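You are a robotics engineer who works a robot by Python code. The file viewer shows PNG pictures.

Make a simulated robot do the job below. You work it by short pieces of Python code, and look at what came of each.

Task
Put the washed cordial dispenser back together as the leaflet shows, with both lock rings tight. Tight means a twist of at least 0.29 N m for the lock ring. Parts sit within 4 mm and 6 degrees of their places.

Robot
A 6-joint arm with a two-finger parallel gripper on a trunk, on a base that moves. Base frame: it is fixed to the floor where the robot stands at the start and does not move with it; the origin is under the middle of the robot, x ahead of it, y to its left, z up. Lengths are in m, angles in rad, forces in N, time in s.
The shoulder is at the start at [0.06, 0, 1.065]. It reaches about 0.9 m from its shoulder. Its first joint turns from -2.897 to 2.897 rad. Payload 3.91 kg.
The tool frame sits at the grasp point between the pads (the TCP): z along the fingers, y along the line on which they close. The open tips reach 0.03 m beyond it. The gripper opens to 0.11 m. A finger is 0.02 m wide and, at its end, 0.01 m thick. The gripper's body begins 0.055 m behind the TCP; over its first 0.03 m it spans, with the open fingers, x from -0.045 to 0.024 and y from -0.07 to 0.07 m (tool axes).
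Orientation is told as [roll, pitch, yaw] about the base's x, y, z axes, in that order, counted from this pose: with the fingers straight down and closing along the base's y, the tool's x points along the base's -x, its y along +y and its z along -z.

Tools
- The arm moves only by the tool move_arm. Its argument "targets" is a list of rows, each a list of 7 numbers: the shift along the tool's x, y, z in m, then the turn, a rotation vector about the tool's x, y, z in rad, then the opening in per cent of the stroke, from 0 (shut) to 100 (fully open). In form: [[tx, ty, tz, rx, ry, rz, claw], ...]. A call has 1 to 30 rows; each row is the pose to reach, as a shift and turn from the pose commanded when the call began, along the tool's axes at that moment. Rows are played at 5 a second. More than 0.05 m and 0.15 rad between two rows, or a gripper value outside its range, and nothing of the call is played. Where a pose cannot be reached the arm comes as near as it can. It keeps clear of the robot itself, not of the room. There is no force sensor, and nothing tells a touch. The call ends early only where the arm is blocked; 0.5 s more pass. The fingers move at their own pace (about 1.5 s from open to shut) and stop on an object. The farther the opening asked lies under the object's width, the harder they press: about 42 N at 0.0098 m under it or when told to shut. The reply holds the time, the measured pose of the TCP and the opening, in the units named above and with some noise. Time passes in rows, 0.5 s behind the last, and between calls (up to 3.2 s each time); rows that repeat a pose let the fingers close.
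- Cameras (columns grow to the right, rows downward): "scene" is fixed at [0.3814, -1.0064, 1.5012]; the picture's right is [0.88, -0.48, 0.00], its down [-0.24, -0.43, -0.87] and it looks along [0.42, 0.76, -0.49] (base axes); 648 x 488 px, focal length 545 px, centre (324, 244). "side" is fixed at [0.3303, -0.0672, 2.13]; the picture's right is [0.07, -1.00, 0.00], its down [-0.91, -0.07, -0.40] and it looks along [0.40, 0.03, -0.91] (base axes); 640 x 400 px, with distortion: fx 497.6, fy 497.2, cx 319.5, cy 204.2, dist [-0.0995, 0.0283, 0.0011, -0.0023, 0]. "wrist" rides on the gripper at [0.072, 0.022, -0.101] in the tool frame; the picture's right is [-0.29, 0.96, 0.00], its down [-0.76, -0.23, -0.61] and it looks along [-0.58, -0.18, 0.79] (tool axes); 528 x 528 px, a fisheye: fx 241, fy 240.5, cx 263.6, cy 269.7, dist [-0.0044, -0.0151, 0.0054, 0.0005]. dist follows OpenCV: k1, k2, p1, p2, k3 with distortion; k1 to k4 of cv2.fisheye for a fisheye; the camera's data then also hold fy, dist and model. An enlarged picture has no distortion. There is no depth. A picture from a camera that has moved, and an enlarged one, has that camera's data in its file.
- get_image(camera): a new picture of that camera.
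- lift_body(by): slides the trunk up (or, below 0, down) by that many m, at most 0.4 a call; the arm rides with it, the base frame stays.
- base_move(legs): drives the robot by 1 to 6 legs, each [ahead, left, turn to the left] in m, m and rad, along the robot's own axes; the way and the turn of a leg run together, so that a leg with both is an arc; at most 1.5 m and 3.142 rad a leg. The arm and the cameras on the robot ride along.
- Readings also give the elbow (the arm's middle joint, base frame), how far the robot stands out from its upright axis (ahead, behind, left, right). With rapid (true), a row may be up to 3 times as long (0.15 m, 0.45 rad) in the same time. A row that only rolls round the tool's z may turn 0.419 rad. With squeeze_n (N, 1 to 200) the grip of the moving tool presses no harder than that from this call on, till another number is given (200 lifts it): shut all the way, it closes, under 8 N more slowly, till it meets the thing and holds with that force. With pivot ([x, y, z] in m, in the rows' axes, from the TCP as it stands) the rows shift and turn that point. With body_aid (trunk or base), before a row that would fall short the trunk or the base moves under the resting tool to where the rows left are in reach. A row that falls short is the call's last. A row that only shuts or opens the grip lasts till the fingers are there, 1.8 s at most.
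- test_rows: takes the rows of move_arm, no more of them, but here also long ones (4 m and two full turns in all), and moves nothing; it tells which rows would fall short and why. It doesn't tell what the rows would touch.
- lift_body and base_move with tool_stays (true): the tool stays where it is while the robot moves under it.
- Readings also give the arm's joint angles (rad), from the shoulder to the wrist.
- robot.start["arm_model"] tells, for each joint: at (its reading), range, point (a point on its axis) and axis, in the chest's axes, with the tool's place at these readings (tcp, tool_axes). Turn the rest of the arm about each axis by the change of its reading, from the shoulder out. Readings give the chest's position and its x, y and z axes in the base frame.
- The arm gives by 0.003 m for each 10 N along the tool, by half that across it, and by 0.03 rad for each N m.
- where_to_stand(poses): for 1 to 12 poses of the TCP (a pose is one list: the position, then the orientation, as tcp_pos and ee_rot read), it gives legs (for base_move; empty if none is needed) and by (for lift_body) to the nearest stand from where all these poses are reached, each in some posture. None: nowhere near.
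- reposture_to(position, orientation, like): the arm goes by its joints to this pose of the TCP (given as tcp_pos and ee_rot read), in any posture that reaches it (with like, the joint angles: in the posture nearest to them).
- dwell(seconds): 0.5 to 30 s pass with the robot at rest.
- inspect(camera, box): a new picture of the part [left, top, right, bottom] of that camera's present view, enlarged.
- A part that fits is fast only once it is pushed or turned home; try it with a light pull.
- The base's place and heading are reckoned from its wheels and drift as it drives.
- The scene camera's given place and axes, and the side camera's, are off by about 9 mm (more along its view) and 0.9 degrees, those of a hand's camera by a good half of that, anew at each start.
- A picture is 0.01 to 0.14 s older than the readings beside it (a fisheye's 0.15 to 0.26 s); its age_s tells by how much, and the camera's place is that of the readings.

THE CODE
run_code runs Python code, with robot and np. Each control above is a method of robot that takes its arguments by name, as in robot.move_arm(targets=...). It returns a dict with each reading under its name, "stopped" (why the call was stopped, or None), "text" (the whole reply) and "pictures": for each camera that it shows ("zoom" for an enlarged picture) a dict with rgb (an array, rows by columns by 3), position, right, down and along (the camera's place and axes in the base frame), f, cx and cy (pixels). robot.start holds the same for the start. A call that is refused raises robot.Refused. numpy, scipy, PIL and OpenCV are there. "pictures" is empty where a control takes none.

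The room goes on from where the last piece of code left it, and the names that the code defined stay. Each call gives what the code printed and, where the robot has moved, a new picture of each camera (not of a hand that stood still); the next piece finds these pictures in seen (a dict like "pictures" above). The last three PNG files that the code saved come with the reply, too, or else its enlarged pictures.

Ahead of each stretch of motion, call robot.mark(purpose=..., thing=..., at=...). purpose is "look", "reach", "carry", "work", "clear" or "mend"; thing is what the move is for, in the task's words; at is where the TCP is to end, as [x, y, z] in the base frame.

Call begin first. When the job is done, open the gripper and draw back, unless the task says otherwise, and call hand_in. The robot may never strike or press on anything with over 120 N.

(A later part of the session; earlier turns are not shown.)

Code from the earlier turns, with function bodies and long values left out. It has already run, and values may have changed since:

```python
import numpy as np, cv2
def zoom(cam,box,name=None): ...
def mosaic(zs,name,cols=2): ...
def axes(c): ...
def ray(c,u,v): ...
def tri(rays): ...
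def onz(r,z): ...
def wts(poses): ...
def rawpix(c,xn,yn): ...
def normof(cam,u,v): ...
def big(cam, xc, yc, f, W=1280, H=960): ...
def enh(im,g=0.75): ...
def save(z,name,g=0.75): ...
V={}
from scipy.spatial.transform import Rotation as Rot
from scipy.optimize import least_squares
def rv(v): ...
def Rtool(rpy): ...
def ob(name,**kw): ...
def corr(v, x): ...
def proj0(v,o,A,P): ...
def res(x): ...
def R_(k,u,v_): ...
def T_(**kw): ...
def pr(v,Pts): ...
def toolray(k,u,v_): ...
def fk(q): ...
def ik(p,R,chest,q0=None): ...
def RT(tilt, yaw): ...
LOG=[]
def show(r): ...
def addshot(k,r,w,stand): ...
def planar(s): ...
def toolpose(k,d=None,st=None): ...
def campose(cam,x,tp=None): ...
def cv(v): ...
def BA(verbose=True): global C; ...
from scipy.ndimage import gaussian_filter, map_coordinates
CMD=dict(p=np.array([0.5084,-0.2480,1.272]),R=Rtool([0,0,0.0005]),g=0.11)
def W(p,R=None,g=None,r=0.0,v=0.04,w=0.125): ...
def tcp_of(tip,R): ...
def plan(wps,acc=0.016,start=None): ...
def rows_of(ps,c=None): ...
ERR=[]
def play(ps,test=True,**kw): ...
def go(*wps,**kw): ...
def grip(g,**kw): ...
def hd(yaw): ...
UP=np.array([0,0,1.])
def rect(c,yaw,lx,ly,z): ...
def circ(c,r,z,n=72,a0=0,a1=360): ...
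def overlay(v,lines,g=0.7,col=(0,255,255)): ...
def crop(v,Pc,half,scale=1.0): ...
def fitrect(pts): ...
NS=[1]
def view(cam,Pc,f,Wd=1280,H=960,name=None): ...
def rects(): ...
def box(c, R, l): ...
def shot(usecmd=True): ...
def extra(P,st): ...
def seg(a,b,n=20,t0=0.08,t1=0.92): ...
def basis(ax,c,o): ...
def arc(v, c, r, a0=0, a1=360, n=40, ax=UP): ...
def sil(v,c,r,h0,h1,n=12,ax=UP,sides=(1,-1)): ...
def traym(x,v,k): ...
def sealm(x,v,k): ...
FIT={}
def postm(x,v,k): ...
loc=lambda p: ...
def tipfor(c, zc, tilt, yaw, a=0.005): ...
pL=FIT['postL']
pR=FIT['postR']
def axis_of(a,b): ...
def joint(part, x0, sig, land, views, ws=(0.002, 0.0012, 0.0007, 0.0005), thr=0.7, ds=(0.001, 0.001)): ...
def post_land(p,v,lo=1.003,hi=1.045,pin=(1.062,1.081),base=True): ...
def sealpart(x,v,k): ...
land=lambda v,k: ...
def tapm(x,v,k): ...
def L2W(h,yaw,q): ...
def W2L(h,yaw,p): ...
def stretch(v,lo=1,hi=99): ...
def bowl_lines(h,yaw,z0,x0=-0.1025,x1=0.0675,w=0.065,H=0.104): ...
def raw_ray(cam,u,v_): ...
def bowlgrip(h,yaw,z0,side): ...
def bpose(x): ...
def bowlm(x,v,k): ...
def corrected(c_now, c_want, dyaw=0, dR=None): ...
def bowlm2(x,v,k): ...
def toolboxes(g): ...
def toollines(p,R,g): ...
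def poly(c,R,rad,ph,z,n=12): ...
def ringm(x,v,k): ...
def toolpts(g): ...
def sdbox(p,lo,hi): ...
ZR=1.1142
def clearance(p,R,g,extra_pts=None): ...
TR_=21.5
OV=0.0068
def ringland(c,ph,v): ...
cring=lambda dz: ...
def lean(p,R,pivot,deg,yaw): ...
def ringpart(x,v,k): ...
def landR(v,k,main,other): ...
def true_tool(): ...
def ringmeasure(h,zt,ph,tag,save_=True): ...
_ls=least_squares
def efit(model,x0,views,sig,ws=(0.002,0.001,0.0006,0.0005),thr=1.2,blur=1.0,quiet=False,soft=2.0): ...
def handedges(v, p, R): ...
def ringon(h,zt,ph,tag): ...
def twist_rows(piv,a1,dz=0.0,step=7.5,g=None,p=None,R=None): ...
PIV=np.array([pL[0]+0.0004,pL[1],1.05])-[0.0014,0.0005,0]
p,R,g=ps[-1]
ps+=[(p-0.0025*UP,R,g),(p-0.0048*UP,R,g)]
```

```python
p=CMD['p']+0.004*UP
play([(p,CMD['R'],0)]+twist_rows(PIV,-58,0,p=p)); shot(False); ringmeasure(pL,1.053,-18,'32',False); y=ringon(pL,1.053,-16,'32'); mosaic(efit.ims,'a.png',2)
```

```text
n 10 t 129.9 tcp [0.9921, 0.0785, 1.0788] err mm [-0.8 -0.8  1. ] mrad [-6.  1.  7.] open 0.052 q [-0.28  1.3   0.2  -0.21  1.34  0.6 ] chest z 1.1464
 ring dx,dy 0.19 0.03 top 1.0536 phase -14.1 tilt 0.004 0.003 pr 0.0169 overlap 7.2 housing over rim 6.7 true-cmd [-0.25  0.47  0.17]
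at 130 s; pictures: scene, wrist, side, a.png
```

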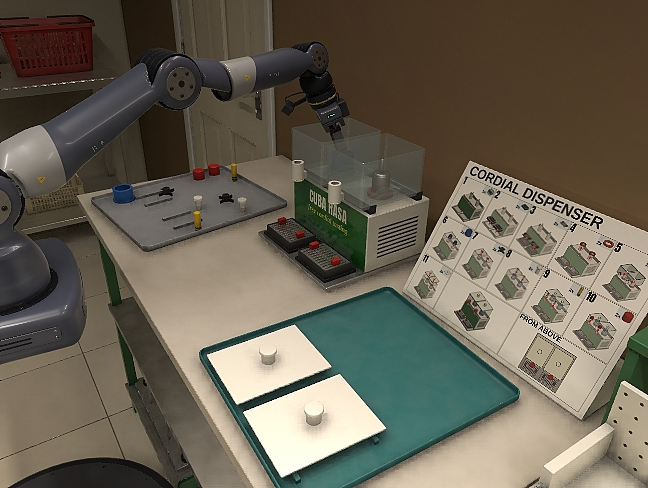

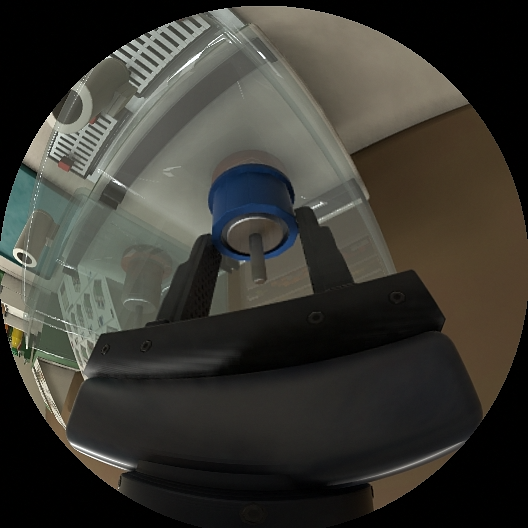

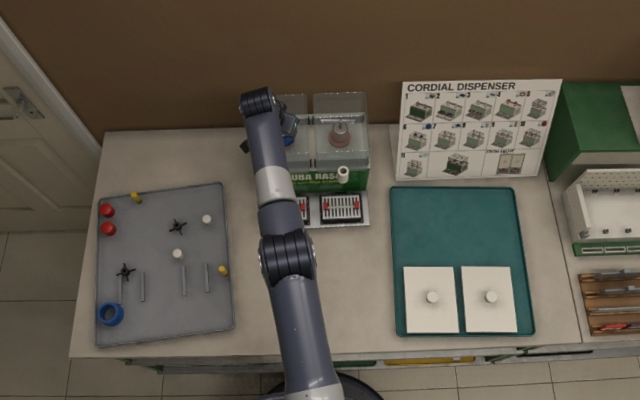

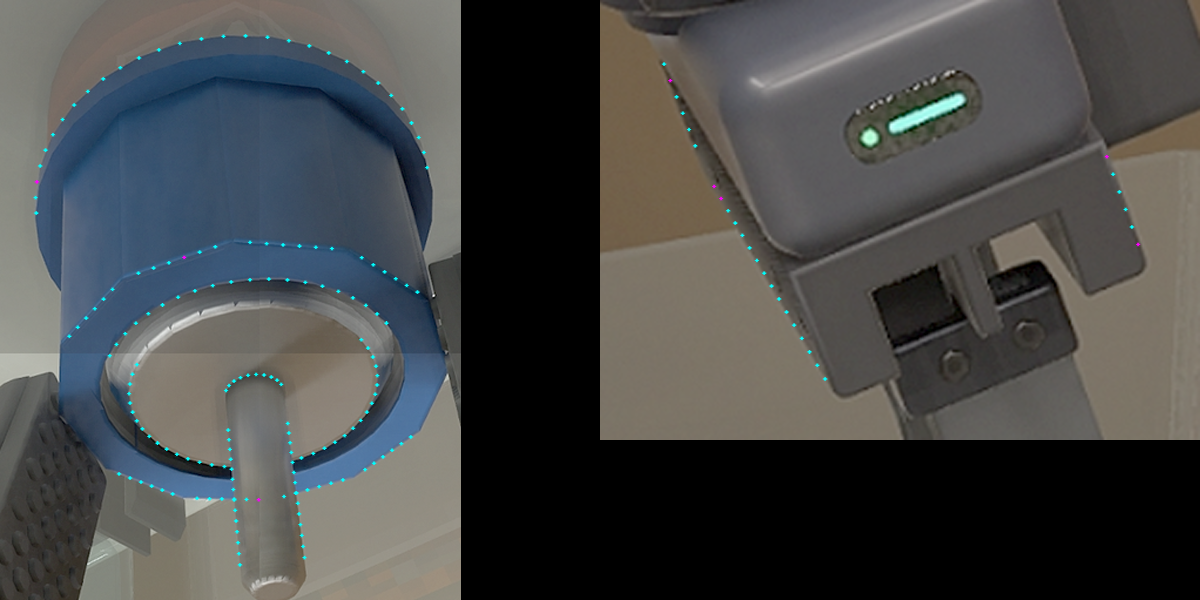

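```python
def stroke(piv,ztop,y0,y1,push=0.0015,drop=0.0,ov=0.007,zoff=0.0014,sq=18):
    yaw_now=np.degrees(np.arctan2(-CMD['R'][0,1],CMD['R'][1,1]))
    pg,Rg=tipfor(piv,ztop-ov+zoff,TR_,y0,0.005)
    back=twist_rows(piv,y0-yaw_now,0,step=8.2,g=0.061); dp=pg-back[-1][0]; dR=Rot.from_matrix(Rg@back[-1][1].T).as_rotvec(); n=len(back)
    back=[(p+dp*min(1,(i+1)/3),rv(dR*(i+1)/n)@R,g) for i,(p,R,g) in enumerate(back)]
    fw=twist_rows(piv,y1-y0,-drop,g=0,p=pg,R=Rg); fw=[(p-push*min(1,(i+1)/2)*UP,R,g) for i,(p,R,g) in enumerate(fw)]
    return play([(CMD['p'],CMD['R'],0.061)]+back+[(pg,Rg,0)]+fw,squeeze_n=sq)
PIV=np.array([pL[0]-0.0006,pL[1]-0.0003,1.05]); tagn=[32]
def check(h,zt,ph):
    shot(False); tagn[0]+=1; tag=str(tagn[0]); view('wrist',[h[0],h[1],zt-0.005],900,800,800,'w'+tag); y=ringon(h,zt,ph,tag); mosaic(efit.ims[:1],'a.png',1); return y
stroke(PIV,1.0536,43.5,-16.5); y=check(pL,1.053,-15)
```

```text
n 20 t 135.5 tcp [0.9958, 0.0789, 1.0782] err mm [1.  0.5 0.1] mrad [-5. -0. -4.] open 0.0516 q [-0.28  1.3   0.19 -0.21  1.34  0.58] chest z 1.1464
 ring dx,dy 0.27 -0.02 top 1.0530 phase -14.9 tilt 0.006 0.003 pr 0.0169 overlap 6.3 housing over rim 6.7 true-cmd [-0.33  0.65  0.21]
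at 135 s; pictures: scene, wrist, side, a.png
```

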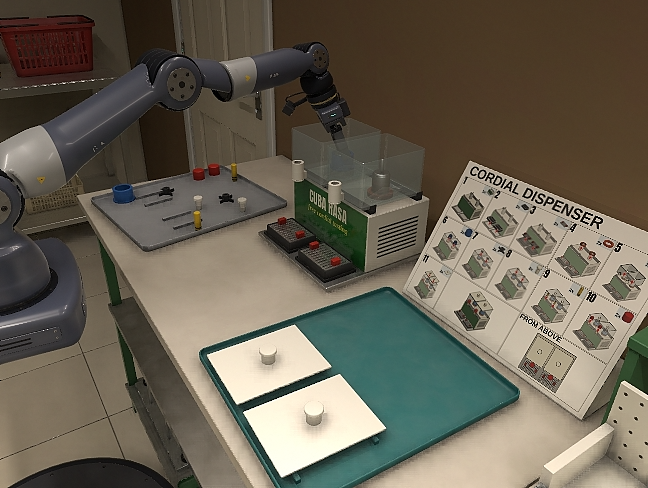

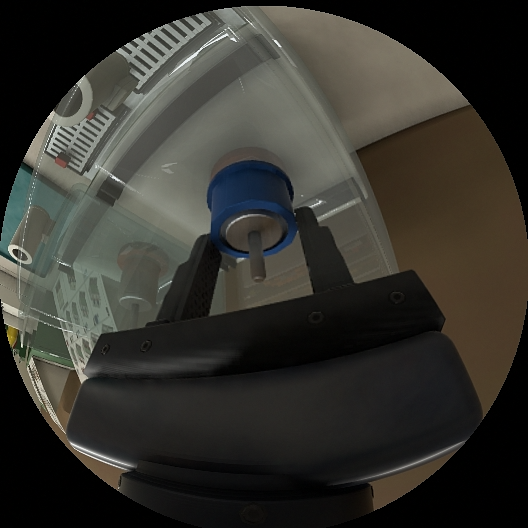

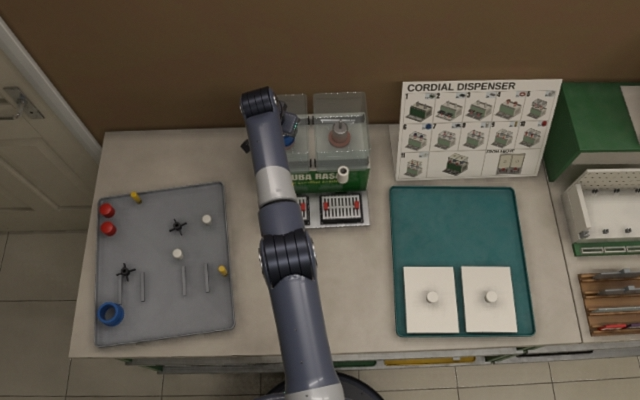

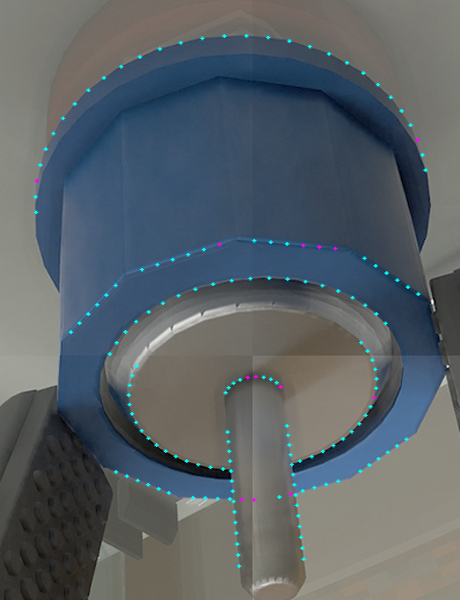

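```python
HIST=[y[2]]
for i in range(6):
    zt=y[2]; stroke(PIV,zt,43.5,-16.5,push=0.001,drop=0.0006); y=check(pL,zt-0.0006,-15.5); HIST.append(y[2])
    if zt-y[2]<0.0002 or abs(y[3]+15.5)>4 or ERR[-1][5]>10 or LOG[-1]['opening']>0.0526 or y[2]<1.0493: break
print(np.array(HIST))
```

```text
n 20 t 141.2 tcp [0.9953, 0.077, 1.0781] err mm [ 0.5 -1.4  0.7] mrad [-3. -2. -1.] open 0.0515 q [-0.27  1.3   0.2  -0.2   1.33  0.58] chest z 1.1464
 ring dx,dy 0.33 -0.07 top 1.0523 phase -15.1 tilt 0.001 0.005 pr 0.0169 overlap 6.3 housing over rim 6.1 true-cmd [0.57 0.23 0.3 ]
n 20 t 146.9 tcp [0.9951, 0.0784, 1.0763] err mm [ 0.3 -0.  -0.4] mrad [-2. -1.  0.] open 0.0518 q [-0.27  1.3   0.19 -0.2   1.33  0.58] chest z 1.1464
 ring dx,dy 0.33 -0.09 top 1.0519 phase -15.4 tilt 0.002 0.003 pr 0.0169 overlap 6.8 housing over rim 5.2 true-cmd [ 0.36  0.28 -0.01]
n 20 t 152.6 tcp [0.9948, 0.0786, 1.0762] err mm [-0.   0.2 -0.1] mrad [-4.  3.  2.] open 0.0518 q [-0.27  1.3   0.19 -0.21  1.34  0.58] chest z 1.1464
 ring dx,dy 0.21 -0.03 top 1.0515 phase -14.6 tilt 0.002 0.001 pr 0.0169 overlap 6.3 housing over rim 5.3 true-cmd [0.   0.52 0.45]
n 20 t 157.9 tcp [0.9952, 0.0785, 1.0758] err mm [ 0.4  0.1 -0.1] mrad [-4.  3.  2.] open 0.0516 q [-0.27  1.3   0.19 -0.2   1.34  0.58] chest z 1.1464
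 ring dx,dy 0.22 -0.03 top 1.0510 phase -15.5 tilt 0.004 0.002 pr 0.0169 overlap 6.2 housing over rim 4.9 true-cmd [0.31 0.44 0.46]
n 20 t 163.6 tcp [0.9946, 0.0787, 1.0752] err mm [-0.2  0.3 -0.2] mrad [-6.  4. -8.] open 0.0516 q [-0.28  1.3   0.19 -0.21  1.33  0.58] chest z 1.1464
 ring dx,dy 0.11 0.04 top 1.0505 phase -15.3 tilt 0.002 0.004 pr 0.0170 overlap 6.6 housing over rim 4.0 true-cmd [0.16 0.55 0.09]
n 20 t 169.2 tcp [0.9945, 0.0775, 1.0742] err mm [-0.3 -0.9 -0.7] mrad [-5. -3. -4.] open 0.0516 q [-0.27  1.3   0.2  -0.21  1.32  0.58] chest z 1.1464
 ring dx,dy 0.32 -0.04 top 1.0500 phase -15.5 tilt 0.001 0.003 pr 0.0169 overlap 6.8 housing over rim 3.1 true-cmd [ 0.53  0.37 -0.14]
[1.053  1.0523 1.0519 1.0515 1.051  1.0505 1.05  ]
at 169 s; pictures: scene, wrist, side, a.png
```

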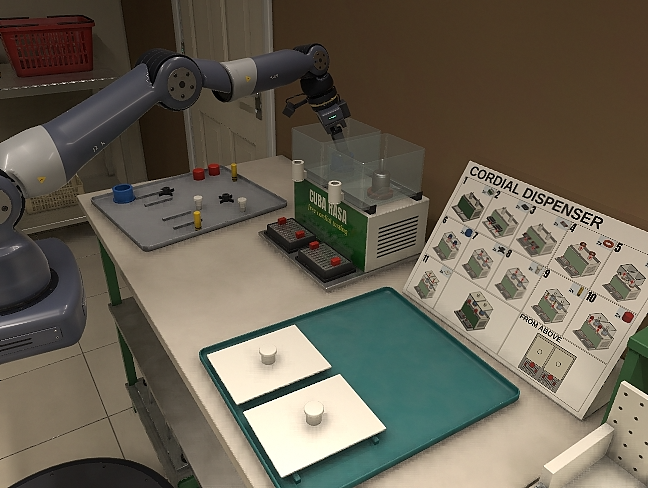

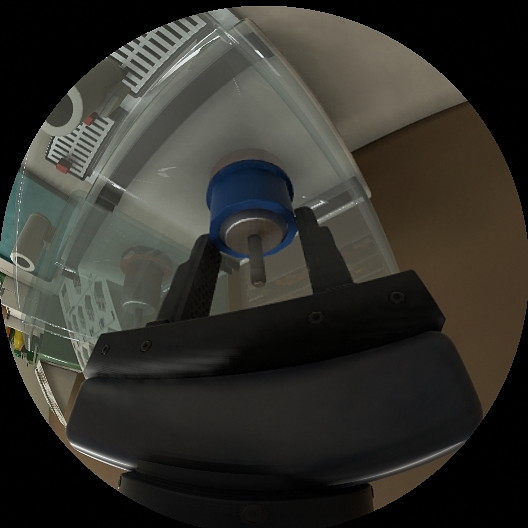

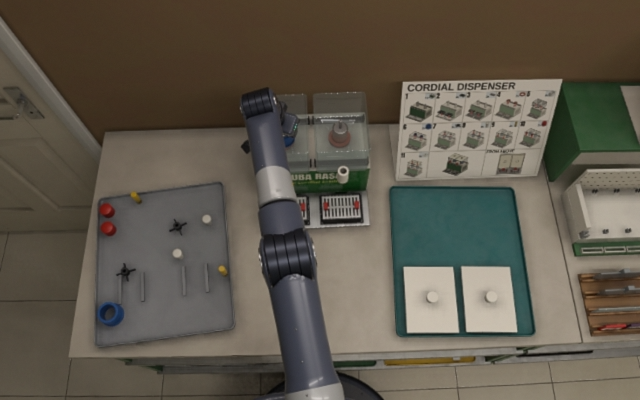

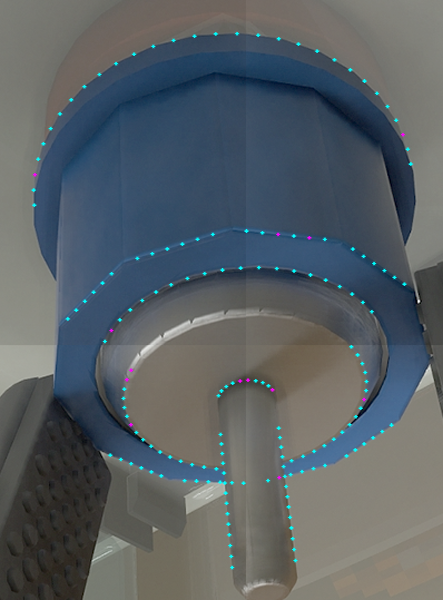

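```python
def yaw_cmd(): return np.degrees(np.arctan2(-CMD['R'][0,1],CMD['R'][1,1]))
def resist(y,ph): return abs(y[3]-ph-1.0)>3.5 or ERR[-1][5]>9 or LOG[-1]['opening']>0.0526
stop=False
for i in range(7):
    zt=y[2]
    if zt>1.0493:
        stroke(PIV,zt,43.5,-16.5,push=0.0005,drop=0.0005,ov=0.0068); y=check(pL,zt-0.0005,-15.5); stop=resist(y,-16.5)
    else:
        stroke(PIV,zt,43.5,13.5,push=0.0005,drop=0.00025,ov=0.0068); y=check(pL,zt-0.0002,14.5); stop=resist(y,13.5)
        if not stop: play(twist_rows(PIV,-30,-0.00025)); y=check(pL,zt-0.0005,-15.5); stop=resist(y,-16.5)
    HIST.append(y[2])
    if stop or y[2]<1.0470: break
print(np.array(HIST),stop)
```

```text
n 20 t 175.1 tcp [0.9945, 0.0775, 1.0739] err mm [-0.3 -0.9 -1.2] mrad [-3. -3. -6.] open 0.0516 q [-0.28  1.3   0.2  -0.21  1.32  0.59] chest z 1.1464
 ring dx,dy 0.32 -0.02 top 1.0494 phase -16.3 tilt 0.003 0.004 pr 0.0169 overlap 6.6 housing over rim 2.8 true-cmd [ 0.49  0.31 -0.7 ]
n 20 t 181.1 tcp [0.9945, 0.0775, 1.0737] err mm [-0.3 -0.9 -0.9] mrad [-6. -0. -0.] open 0.0516 q [-0.27  1.3   0.2  -0.21  1.32  0.58] chest z 1.1464
 ring dx,dy 0.24 -0.08 top 1.0489 phase -16.4 tilt 0.001 0.004 pr 0.0169 overlap 6.2 housing over rim 2.7 true-cmd [ 0.59  0.32 -0.33]
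n 16 t 186.2 tcp [0.9954, 0.0746, 1.0748] err mm [ 0.6 -0.7  0.4] mrad [-1.  1. -3.] open 0.0516 q [-0.21  1.23  0.34  0.01  1.19 -0.02] chest z 1.1464
 ring dx,dy -0.00 0.07 top 1.0489 phase 13.4 tilt 0.001 0.002 pr 0.0169 overlap 6.0 housing over rim 2.9 true-cmd [0.3  0.24 0.05]
n 5 t 187.5 tcp [0.9955, 0.0771, 1.0742] err mm [ 0.7 -1.3  0.1] mrad [-1. -6.  0.] open 0.0516 q [-0.27  1.29  0.22 -0.21  1.31  0.58] chest z 1.1464
 ring dx,dy 0.15 -0.06 top 1.0485 phase -16.1 tilt 0.001 0.001 pr 0.0169 overlap 6.2 housing over rim 2.2 true-cmd [ 0.43  0.26 -0.16]
n 16 t 192.3 tcp [0.9946, 0.0745, 1.0725] err mm [-0.2 -0.8 -1.5] mrad [-1.  0. -6.] open 0.0516 q [-0.21  1.23  0.35  0.01  1.19 -0.02] chest z 1.1464
 ring dx,dy -0.07 -0.01 top 1.0484 phase 13.2 tilt -0.001 0.003 pr 0.0169 overlap 6.9 housing over rim 1.5 true-cmd [ 0.41  0.28 -0.9 ]
n 5 t 193.5 tcp [0.9966, 0.0777, 1.0729] err mm [ 1.8 -0.7 -0.8] mrad [ 1. -1.  3.] open 0.0516 q [-0.27  1.3   0.21 -0.2   1.31  0.58] chest z 1.1464
 ring dx,dy 0.28 -0.05 top 1.0480 phase -16.3 tilt 0.002 0.003 pr 0.0169 overlap 7.0 housing over rim 1.0 true-cmd [ 0.79  0.14 -1.14]
n 16 t 198.3 tcp [0.9968, 0.0752, 1.074] err mm [ 2.  -0.1  0.6] mrad [-2. -4.  9.] open 0.0527 q [-0.21  1.23  0.34  0.01  1.19 -0.03] chest z 1.1462
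 ring dx,dy -0.03 0.02 top 1.0480 phase 20.4 tilt 0.004 -0.005 pr 0.0169 overlap 6.0 housing over rim 1.8 true-cmd [2.22 1.11 0.13]
[1.053  1.0523 1.0519 1.0515 1.051  1.0505 1.05   1.0494 1.0489 1.0485 1.048  1.048 ] True
at 198 s; pictures: scene, wrist, side, a.png
```

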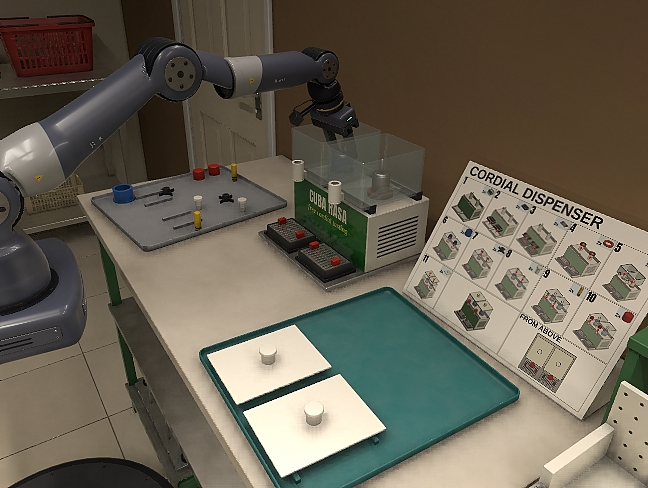

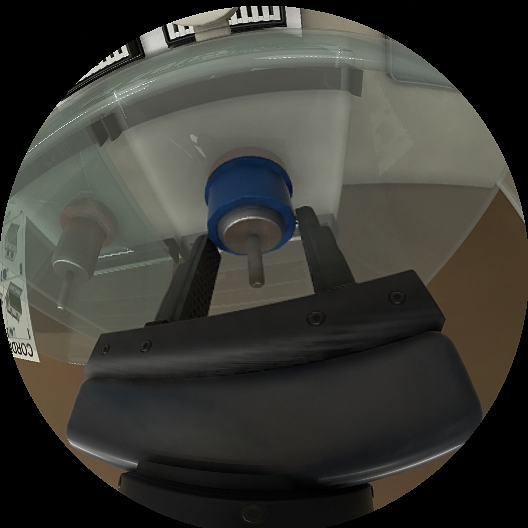

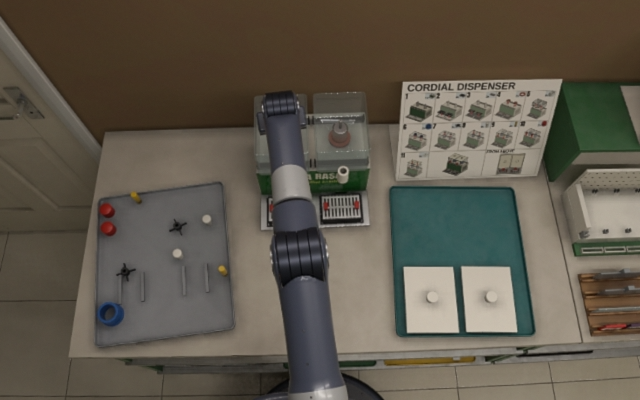

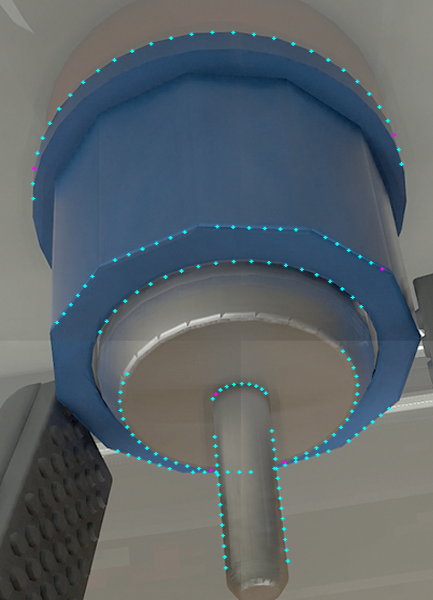

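```python
for l in LOG[-5:]: print(l['joint angles'],l['ee_rot'],l['opening'])
def snug(piv,ztop,ph,turn,sq,ov=0.0066):
    pg,Rg=tipfor(piv,ztop-ov+0.0012,TR_,ph,0.004)
    back=twist_rows(piv,ph-yaw_cmd(),0,step=8.2,g=0.061); dp=pg-back[-1][0]; n=len(back); back=[(p+dp*(i+1)/n,R,g) for i,(p,R,g) in enumerate(back)]
    play([(CMD['p'],CMD['R'],0.061)]+back+[(pg,Rg,0)],squeeze_n=sq); e0=ERR[-1].copy(); q0=np.array(LOG[-1]['joint angles'])
    play(twist_rows(piv,-turn,0,step=2.5)); print(' lag',(ERR[-1]-e0).round(1))
snug(PIV,1.048,20.4,7,25); y=check(pL,1.048,18)
```

```text
[-0.213, 1.229, 0.0, 0.344, 0.007, 1.192, -0.021] [-0.001, -0.374, 0.233] 0.0516
[-0.274, 1.29, 0.0, 0.222, -0.206, 1.307, 0.583] [0.001, -0.381, -0.288] 0.0516
[-0.213, 1.229, 0.0, 0.346, 0.009, 1.19, -0.019] [-0.001, -0.375, 0.23] 0.0516
[-0.272, 1.297, 0.0, 0.211, -0.201, 1.314, 0.579] [0.001, -0.376, -0.285] 0.0516
[-0.213, 1.23, 0.0, 0.342, 0.009, 1.187, -0.031] [-0.003, -0.379, 0.246] 0.0527
n 4 t 201.0 tcp [0.9947, 0.0739, 1.0732] err mm [ 0.7 -0.4 -1. ] mrad [-5. -4.  1.] open 0.0516 q [-0.2   1.22  0.35  0.06  1.19 -0.17] chest z 1.1462
n 4 t 202.0 tcp [0.9934, 0.0751, 1.0744] err mm [-0.4  0.   0.2] mrad [-7.  1. 18.] open 0.0523 q [-0.21  1.22  0.36  0.01  1.19 -0.04] chest z 1.1462
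 lag [-1.1  0.4  1.2 -1.4  4.5 16.2]
 ring dx,dy -0.06 -0.06 top 1.0481 phase 20.9 tilt 0.003 0.002 pr 0.0170 overlap 6.0 housing over rim 2.3 true-cmd [-0.55 -0.08 -0.46]
at 202 s; pictures: scene, wrist, side, a.png
```

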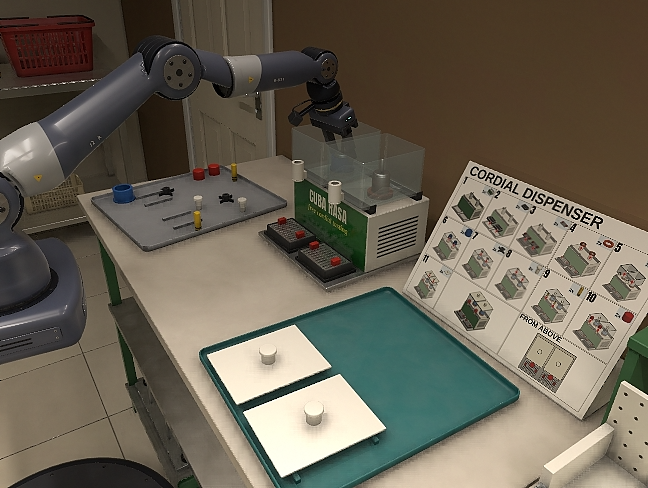

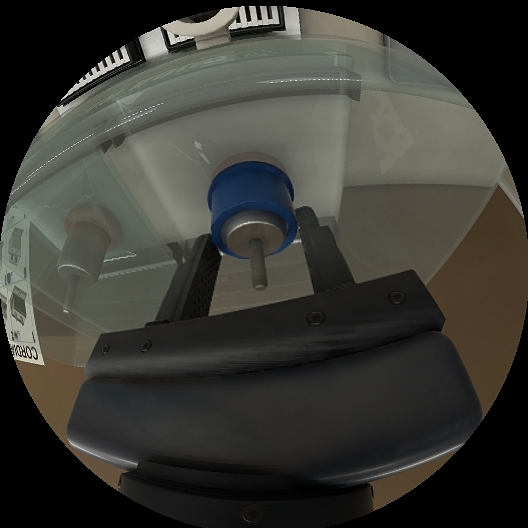

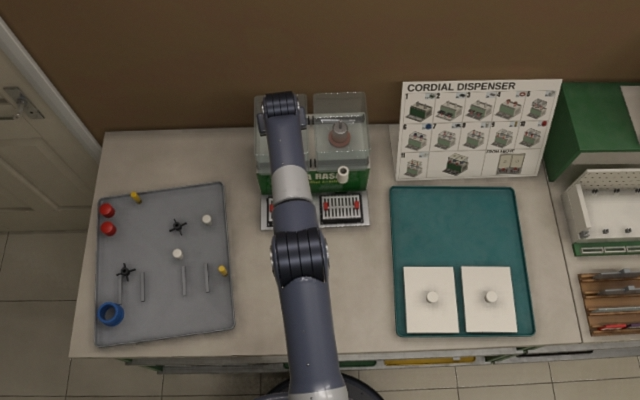

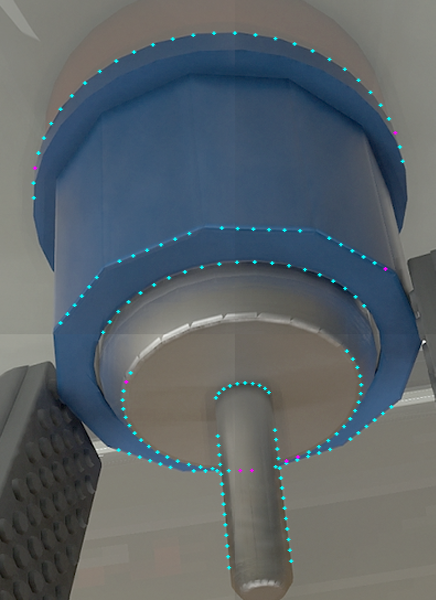

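```python
robot.mark(purpose='clear',thing='lock ring',at=(CMD['p']-0.1*CMD['R'][:,2]).tolist())
grip(0.064)
ra=FIT['ringA']; pA,RA=tipfor(ra,ra[2]-0.0075+0.001,TR_,ra[4]+60,0.006)
robot.mark(purpose='reach',thing='lock ring',at=pA.tolist())
go(W(CMD['p']-0.115*CMD['R'][:,2],r=0.02,v=0.03),W([0.74,0.25,1.17],RT(TR_,35),r=0.12),W(pA+0.13*UP,RA,r=0.08),W(pA+0.02*UP,RA,v=0.03),W(pA,v=0.012))
grip(0,squeeze_n=18)
yR=1.4; pD,RD=tipfor(pR,1.0478-OV,TR_,yR,0.006); pD+=[-0.0015,-0.0005,0.0014]
cring=lambda dz: np.array([pR[0],pR[1],1.0128+dz])
robot.mark(purpose='carry',thing='lock ring',at=pD.tolist())
p1,R1=lean(pD+0.084*UP,RD,cring(0.084+0.017),4,yR)
p2,R2=lean(pD+0.122*UP-0.075*hd(yR),RD,cring(0.122+0.017)-0.075*hd(yR),3,yR)
go(W(CMD['p']+0.13*UP,r=0.1),W([0.76,0.06,1.185],RT(TR_+1,20),r=0.1),W(p2,R2,r=0.03,v=0.03),W(p1+0.012*UP,R1,r=0.012,v=0.02),W(pD+0.048*UP,RD,v=0.012))
shot(); c0=cring(0.048+0.035)
view('wrist',c0-0.035*UP,1000,1000,900,'w50'); view('scene',c0,3270*1.4,900,800,'s50'); view('wrist',[pL[0],pL[1],1.06],700,700,700,'w51')
def landR2(v,k):
    if k=='w50': return np.concatenate([sil(v,[pR[0],pR[1],0],0.02,1.013,1.022,8),sil(v,[pR[0],pR[1],0],0.004,1.078,1.082,6),arc(v,[pR[0],pR[1],1.0835],0.0038,100,260,12)])
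    return post_land(pL,v,lo=1,hi=0,base=False)
x=joint(ringpart,[*c0,0,0,yR],[.002]*3+[.03]*2+[2],landR2,['w50','w51','s50'],thr=0.5,ws=(0.003,0.002,0.0012,0.0007,0.0005))
ax=axis_of(x[3],x[4]); print(x,((x[:3]-0.035*ax)[:2]-pR[:2])*1000); mosaic(efit.ims,'a.png',3)
pt,Rt_=true_tool(); corner=pt+Rt_@[0.01,0,0.03]; print('overlap',x[2]-corner[2],'a',(pt+Rt_@[0,0,0.03]-x[:3])@hd(yR),'true-cmd',(pt-CMD['p'])*1000)
```

```text
n 1 t 202.8 tcp [0.9929, 0.0761, 1.073] err mm [-0.9  1.  -1.2] mrad [-4. -1.  1.] open 0.0645 q [-0.22  1.22  0.37  0.    1.18 -0.02] chest z 1.1462
n 26 t 209.0 tcp [0.534, 0.4801, 0.9121] err mm [-1.3 -1.1 -0.5] mrad [-6.  1. -0.] open 0.0645 q [-1.11  1.1   1.16  0.08  0.52 -0.18] chest z 1.1477
n 1 t 210.2 tcp [0.5345, 0.4798, 0.911] err mm [-0.8 -1.4 -1.6] mrad [-5. -0. -2.] open 0.0514 q [-1.12  1.09  1.16  0.08  0.51 -0.18] chest z 1.1477
n 30 t 217.4 tcp [1.0115, -0.0685, 1.1421] err mm [ 0.2 -0.1 -0.3] mrad [-2. -1. -1.] open 0.0514 q [-0.02  1.18  0.25 -0.    1.31  0.  ] chest z 1.1464
n 2 t 218.2 tcp [1.0122, -0.069, 1.1215] err mm [-0.4 -0.6 -0.5] mrad [-5. -1. -0.] open 0.0514 q [-0.02  1.22  0.23 -0.    1.32  0.  ] chest z 1.1464
  w50 n 152 / 154 med|e| mm 0.07
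  w51 n 23 / 138 med|e| mm 0.05
  s50 n 72 / 72 med|e| mm 0.14
 tool error mrad,mm [ 0.44  0.03  0.3   0.37  1.16 -1.13]
[ 1.02   -0.0671  1.0976 -0.001   0.0046  0.5762] [0.9603 0.474 ]
overlap 0.008662466065432861 a 0.0039852093657107845 true-cmd [ 0.4174  1.2322 -1.4902]
at 218 s; pictures: scene, wrist, side, a.png
```

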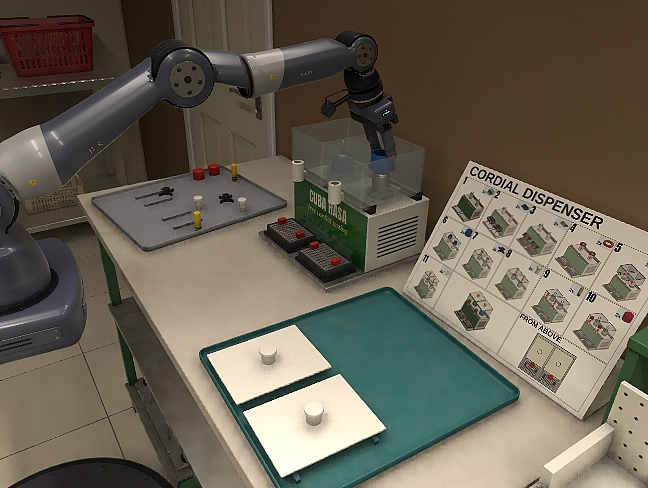

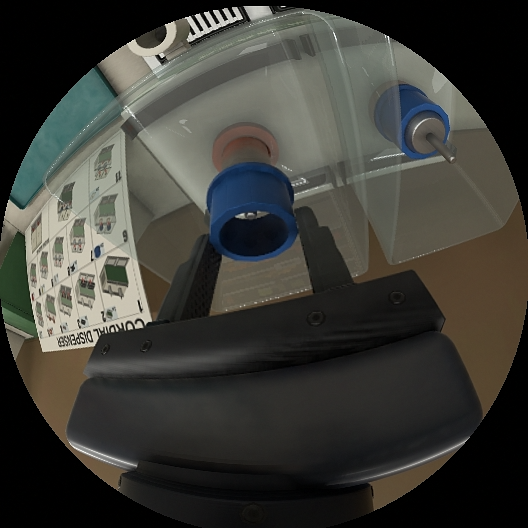

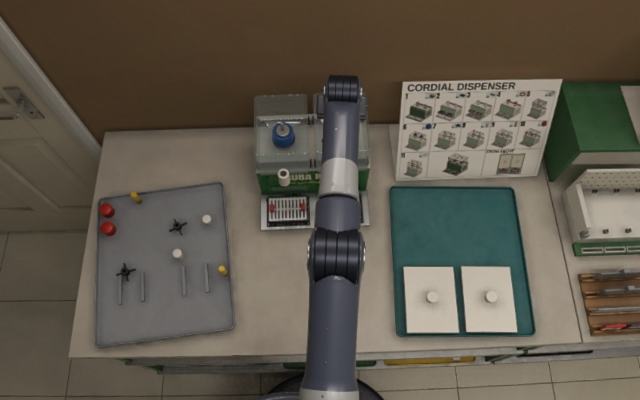

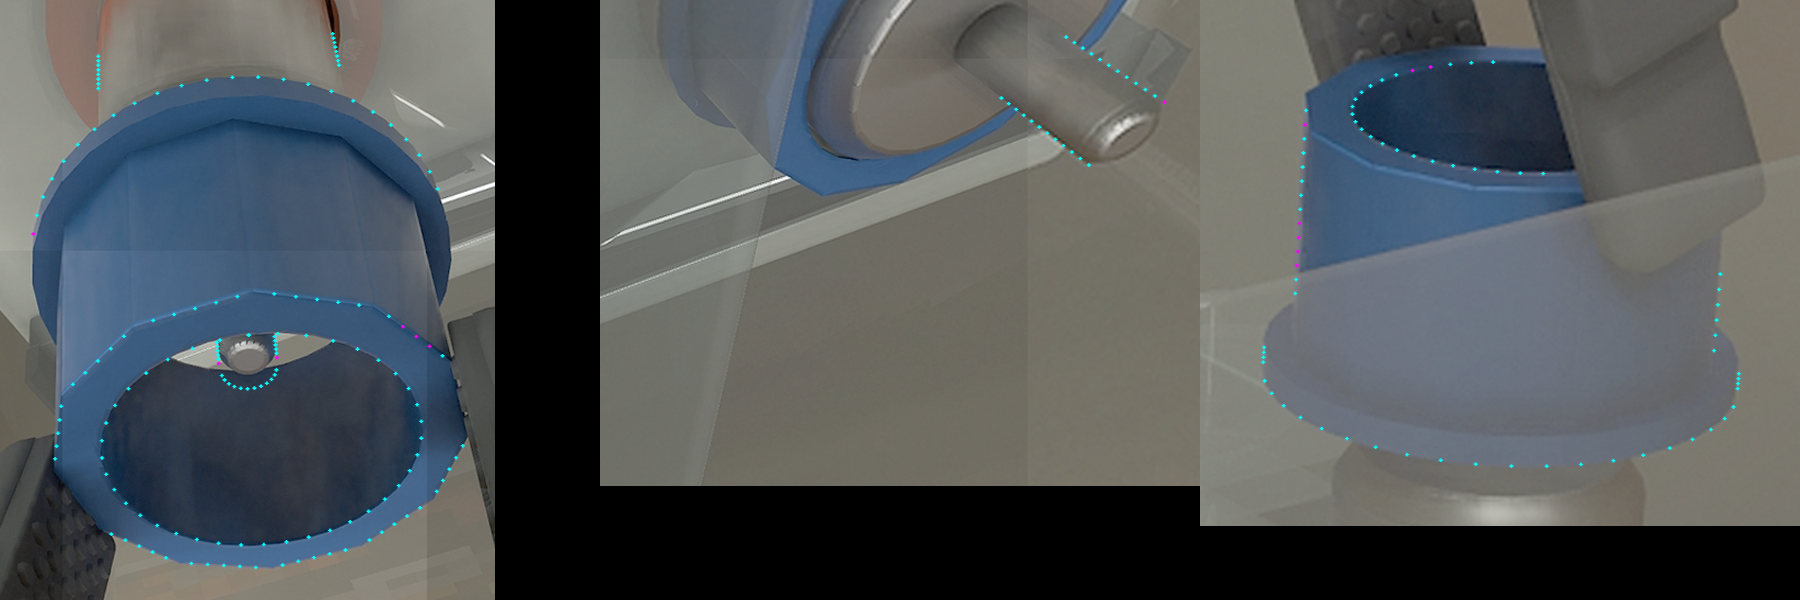

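```python
def joint2(part,x0,sig,land,views,d0=np.zeros(6),ws=(0.002,0.0012,0.0007,0.0005),thr=0.5,hand=True):
    tp,tR=toolpose(NS[0]); vs=list(views)
    if hand: view('scene',tp+tR@[0,0,-0.06],3270*1.3,700,450,'hand'); vs.append('hand')
    def m(x,v,k):
        if k=='hand': return handedges(v,tp+x[3:6],rv(x[:3])@tR)
        L=[part(x[6:],v,k)] if part else []
        if v['cam']=='wrist':
            s=np.concatenate(L+[land(v,k)]); return (s-tp-x[3:6])@rv(x[:3])+tp
        return np.concatenate(L)
    x=efit(m,np.r_[d0,x0],vs,np.r_[[0.001]*3,[0.0015]*3,sig],ws=ws,thr=thr); joint.d=x[:6]
    print(' tool error mrad,mm',(x[:6]*1000).round(2),'true-cmd',((true_tool()[0]-CMD['p'])*1000).round(2)); return x[6:]
x=joint2(ringpart,x,[.002]*3+[.03]*2+[2],landR2,['w50','w51','s50'],d0=np.array([0,0,0,0.001,0.0012,0.0008]))
ax=axis_of(x[3],x[4]); print(x,((x[:3]-0.035*ax)[:2]-pR[:2])*1000); mosaic(efit.ims,'a.png',4)
pt,Rt_=true_tool(); corner=pt+Rt_@[0.01,0,0.03]; print('overlap',x[2]-corner[2],'a',(pt+Rt_@[0,0,0.03]-x[:3])@hd(yR))
```

```text
w50 n 153 / 154 med|e| mm 0.07
  w51 n 23 / 138 med|e| mm 0.06
  s50 n 72 / 72 med|e| mm 0.13
  hand n 28 / 28 med|e| mm 0.20
 tool error mrad,mm [ 0.5   0.23  0.14  0.37  1.18 -1.1 ] true-cmd [ 0.42  1.25 -1.46]
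[ 1.02   -0.0671  1.0976 -0.0011  0.0048  0.1471] [0.9814 0.4845]
overlap 0.008635222674665322 a 0.003963471904086984
at 218 s; pictures: none, as the robot has not moved
```

```python
old=V['w50']; print(robot.get_image(camera='wrist')['pictures']['wrist']['age_s'], robot.inspect(camera='wrist',box=[200,150,300,250])['pictures']['zoom']['age_s'])
view('wrist',c0-0.035*UP,1000,1000,900,'w50'); view('scene',c0,3270*1.4,900,800,'s50'); view('wrist',[pL[0],pL[1],1.06],700,700,700,'w51')
x=joint2(ringpart,x,[.002]*3+[.03]*2+[2],landR2,['w50','w51','s50'])
ax=axis_of(x[3],x[4]); print(x,((x[:3]-0.035*ax)[:2]-pR[:2])*1000); mosaic(efit.ims,'a.png',4)
mosaic([enh(old['rgb'],0.5)[200:800,250:750],enh(V['w50']['rgb'],0.5)[200:800,250:750],enh(V['w28']['rgb'],0.5)[200:800,250:750]],'b.png',3)
```

```text
0.254 0.254
  w50 n 154 / 154 med|e| mm 0.07
  w51 n 24 / 138 med|e| mm 0.05
  s50 n 72 / 72 med|e| mm 0.13
  hand n 28 / 28 med|e| mm 0.19
 tool error mrad,mm [ 0.49  0.2   0.14  0.39  1.19 -1.1 ] true-cmd [ 0.44  1.26 -1.46]
[ 1.0201 -0.0671  1.0976 -0.0013  0.005   0.0355] [0.9962 0.4879]
at 218 s; pictures: b.png
```

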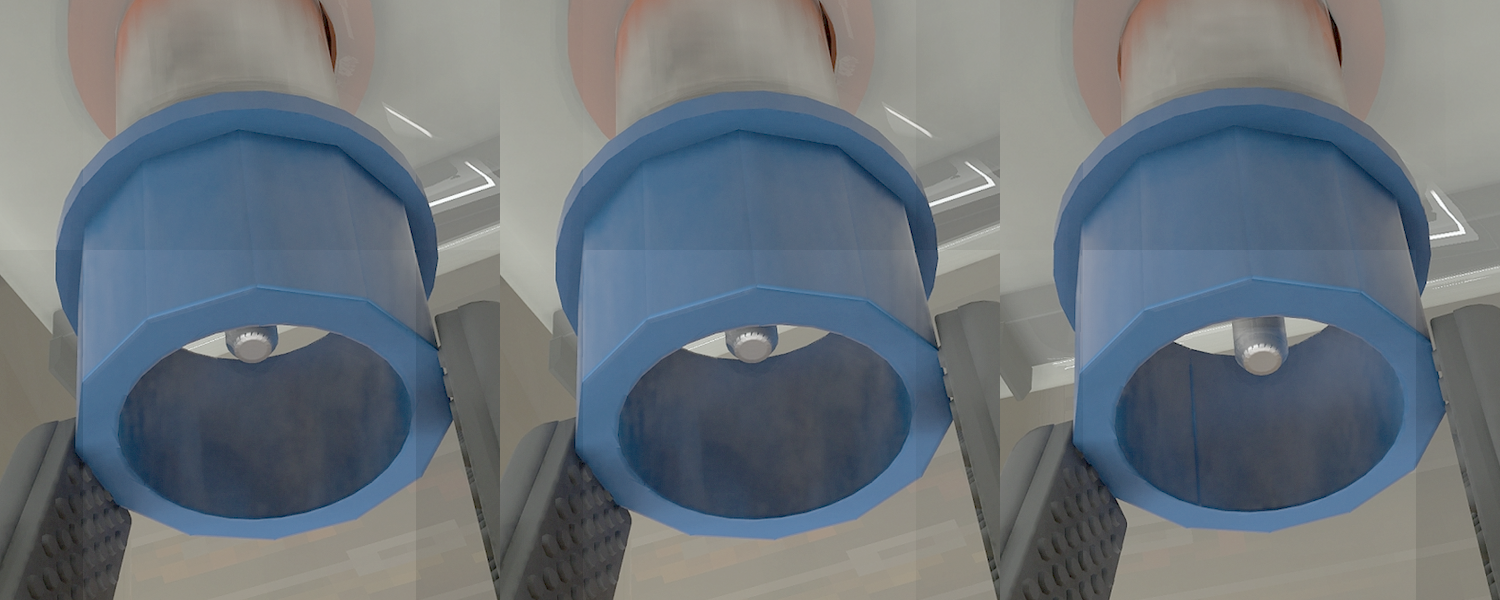

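```python
_plan=plan
def plan(wps,acc=0.016,start=None):
    ps=_plan(wps,acc,start); prev=ps[-2] if len(ps)>1 else (CMD['p'],CMD['R'],CMD['g']); d=np.linalg.norm(ps[-1][0]-prev[0])
    if d>0.002:
        t=1-0.0006/d; ps.insert(-1,(prev[0]+t*(ps[-1][0]-prev[0]),ps[-1][1],ps[-1][2]))
    return ps
cb=x[:3]-0.035*ax; p0,R1=corrected(cb,[pR[0],pR[1],cb[2]]); zt=x[2]
play(_plan([W(p0-0.003*UP,R1,r=0.002,v=0.005),W(p0-0.019*UP,v=0.006)]))
assert ERR[-1][2]<2
PIV=np.array([pR[0]-0.0003,pR[1]-0.0009,1.05])
robot.mark(purpose='work',thing='lock ring',at=(p0-(zt-1.048)*UP).tolist())
ps=_plan([W(p0-(zt-1.060)*UP,v=0.008)]); p,R,g=ps[-1]
ps+=twist_rows(PIV,29,-0.005,p=p,R=R); p,R,g=ps[-1]; p=p-0.003*UP; ps+=[(p,R,g)]
ps+=twist_rows(PIV,-59,-0.0003,p=p,R=R)
play(ps); y=check(pR,1.0535,yR-30); HIST=[y[2]]
```

```text
n 4 t 219.2 tcp [1.0101, -0.0687, 1.1024] err mm [-1.5  0.2 -0.6] mrad [-5. -1. -0.] open 0.0514 q [-0.02  1.21  0.3  -0.    1.26  0.  ] chest z 1.1464
n 18 t 223.1 tcp [1.0125, -0.0646, 1.0767] err mm [0.  0.6 0.6] mrad [-6. -2. -1.] open 0.0514 q [-0.08  1.29  0.21 -0.22  1.32  0.6 ] chest z 1.1464
 ring dx,dy -0.20 0.12 top 1.0538 phase -28.5 tilt 0.000 -0.001 pr 0.0170 overlap 8.5 housing over rim 5.2 true-cmd [0.03 1.3  0.8 ]
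at 223 s; pictures: scene, wrist, side, a.png
```

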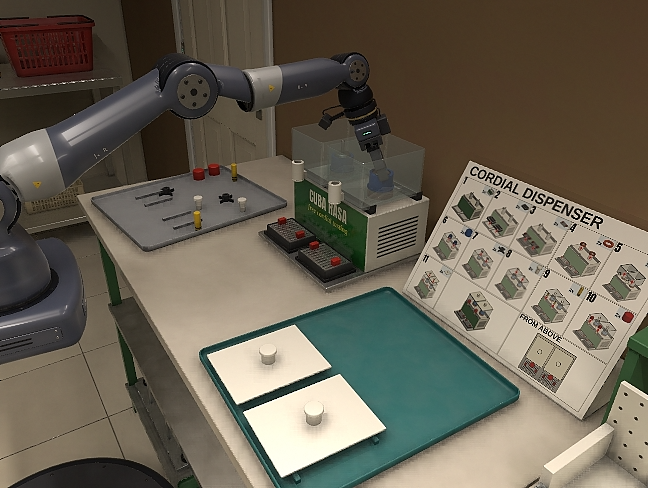

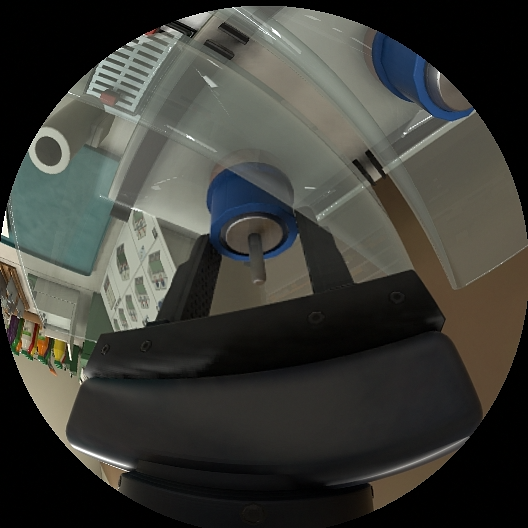

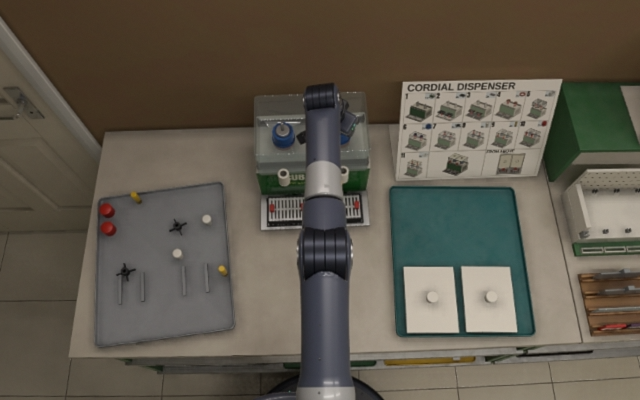

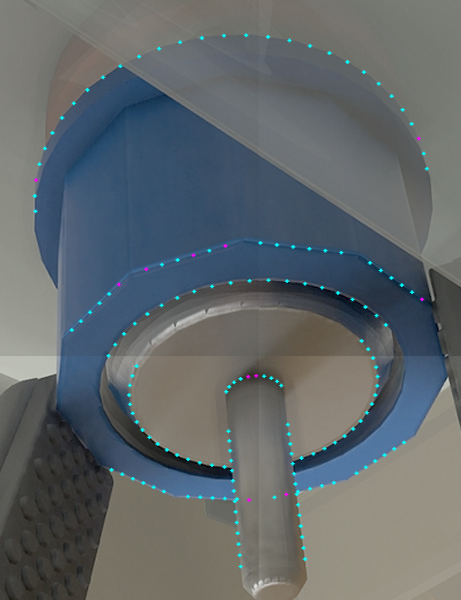

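```python
Y0,Y1=31.4,-28.6
def resist(y,ph): return abs(y[3]-ph-0.5)>3.5 or ERR[-1][5]>9 or LOG[-1]['opening']>0.0525
stop=False
for i in range(7):
    zt=y[2]; stroke(PIV,zt,Y0,Y1,push=0.0015 if i==0 else 0.0007,drop=0.0005,ov=0.0068); y=check(pR,zt-0.0005,Y1+0.5); stop=resist(y,Y1); HIST.append(y[2])
    if stop or (i>1 and HIST[-3]-y[2]<0.0004): break
print(np.array(HIST),stop)
```

```text
n 20 t 228.7 tcp [1.0124, -0.0662, 1.0785] err mm [-1.1 -0.4  0.5] mrad [-2.  4. -0.] open 0.0514 q [-0.08  1.31  0.16 -0.21  1.35  0.59] chest z 1.1464
 ring dx,dy 0.11 -0.09 top 1.0531 phase -28.0 tilt 0.002 0.000 pr 0.0169 overlap 6.1 housing over rim 7.1 true-cmd [-0.43  1.36  0.54]
n 20 t 234.3 tcp [1.0123, -0.066, 1.0788] err mm [-1.2 -0.2  0.8] mrad [-3.  2. -1.] open 0.0515 q [-0.08  1.31  0.17 -0.21  1.35  0.6 ] chest z 1.1464
 ring dx,dy 0.04 -0.02 top 1.0526 phase -28.4 tilt 0.000 -0.002 pr 0.0169 overlap 5.4 housing over rim 7.3 true-cmd [-0.58  1.6   0.8 ]
n 20 t 240.0 tcp [1.0126, -0.0663, 1.078] err mm [-0.9 -0.5  0.4] mrad [-5. -1. -2.] open 0.0515 q [-0.08  1.31  0.18 -0.21  1.34  0.6 ] chest z 1.1464
 ring dx,dy -0.12 0.04 top 1.0522 phase -27.6 tilt -0.003 -0.001 pr 0.0170 overlap 5.6 housing over rim 6.5 true-cmd [-0.38  1.43  0.56]
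n 20 t 245.6 tcp [1.0125, -0.0654, 1.0785] err mm [-1.   0.4  1.3] mrad [-1.  2.  0.] open 0.0515 q [-0.08  1.3   0.18 -0.21  1.34  0.6 ] chest z 1.1464
 ring dx,dy 0.03 0.03 top 1.0517 phase -28.4 tilt 0.001 -0.000 pr 0.0170 overlap 5.3 housing over rim 6.4 true-cmd [-0.31  1.29  0.76]
n 20 t 251.1 tcp [1.0129, -0.0662, 1.0777] err mm [-0.6 -0.4  1. ] mrad [-4.  2. -4.] open 0.0515 q [-0.08  1.31  0.18 -0.21  1.35  0.6 ] chest z 1.1464
 ring dx,dy 0.09 -0.03 top 1.0511 phase -28.5 tilt 0.001 -0.001 pr 0.0170 overlap 5.5 housing over rim 5.7 true-cmd [-0.21  1.35  0.56]
n 20 t 256.8 tcp [1.0128, -0.0663, 1.0774] err mm [-0.7 -0.5  1.3] mrad [-1.  1. -0.] open 0.0515 q [-0.08  1.3   0.19 -0.21  1.34  0.6 ] chest z 1.1464
 ring dx,dy -0.14 0.13 top 1.0508 phase -28.4 tilt 0.000 -0.002 pr 0.0170 overlap 5.2 housing over rim 5.6 true-cmd [-0.62  1.49  0.99]
n 20 t 262.6 tcp [1.0123, -0.0659, 1.0762] err mm [-1.2 -0.1  0.4] mrad [-4.  0. -5.] open 0.0515 q [-0.08  1.31  0.18 -0.21  1.34  0.6 ] chest z 1.1463
 ring dx,dy 0.03 0.00 top 1.0502 phase -28.2 tilt 0.002 -0.000 pr 0.0170 overlap 5.8 housing over rim 4.4 true-cmd [-0.03  1.21  0.2 ]
[1.0538 1.0531 1.0526 1.0522 1.0517 1.0511 1.0508 1.0502] False
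at 263 s; pictures: scene, wrist, side, a.png
```

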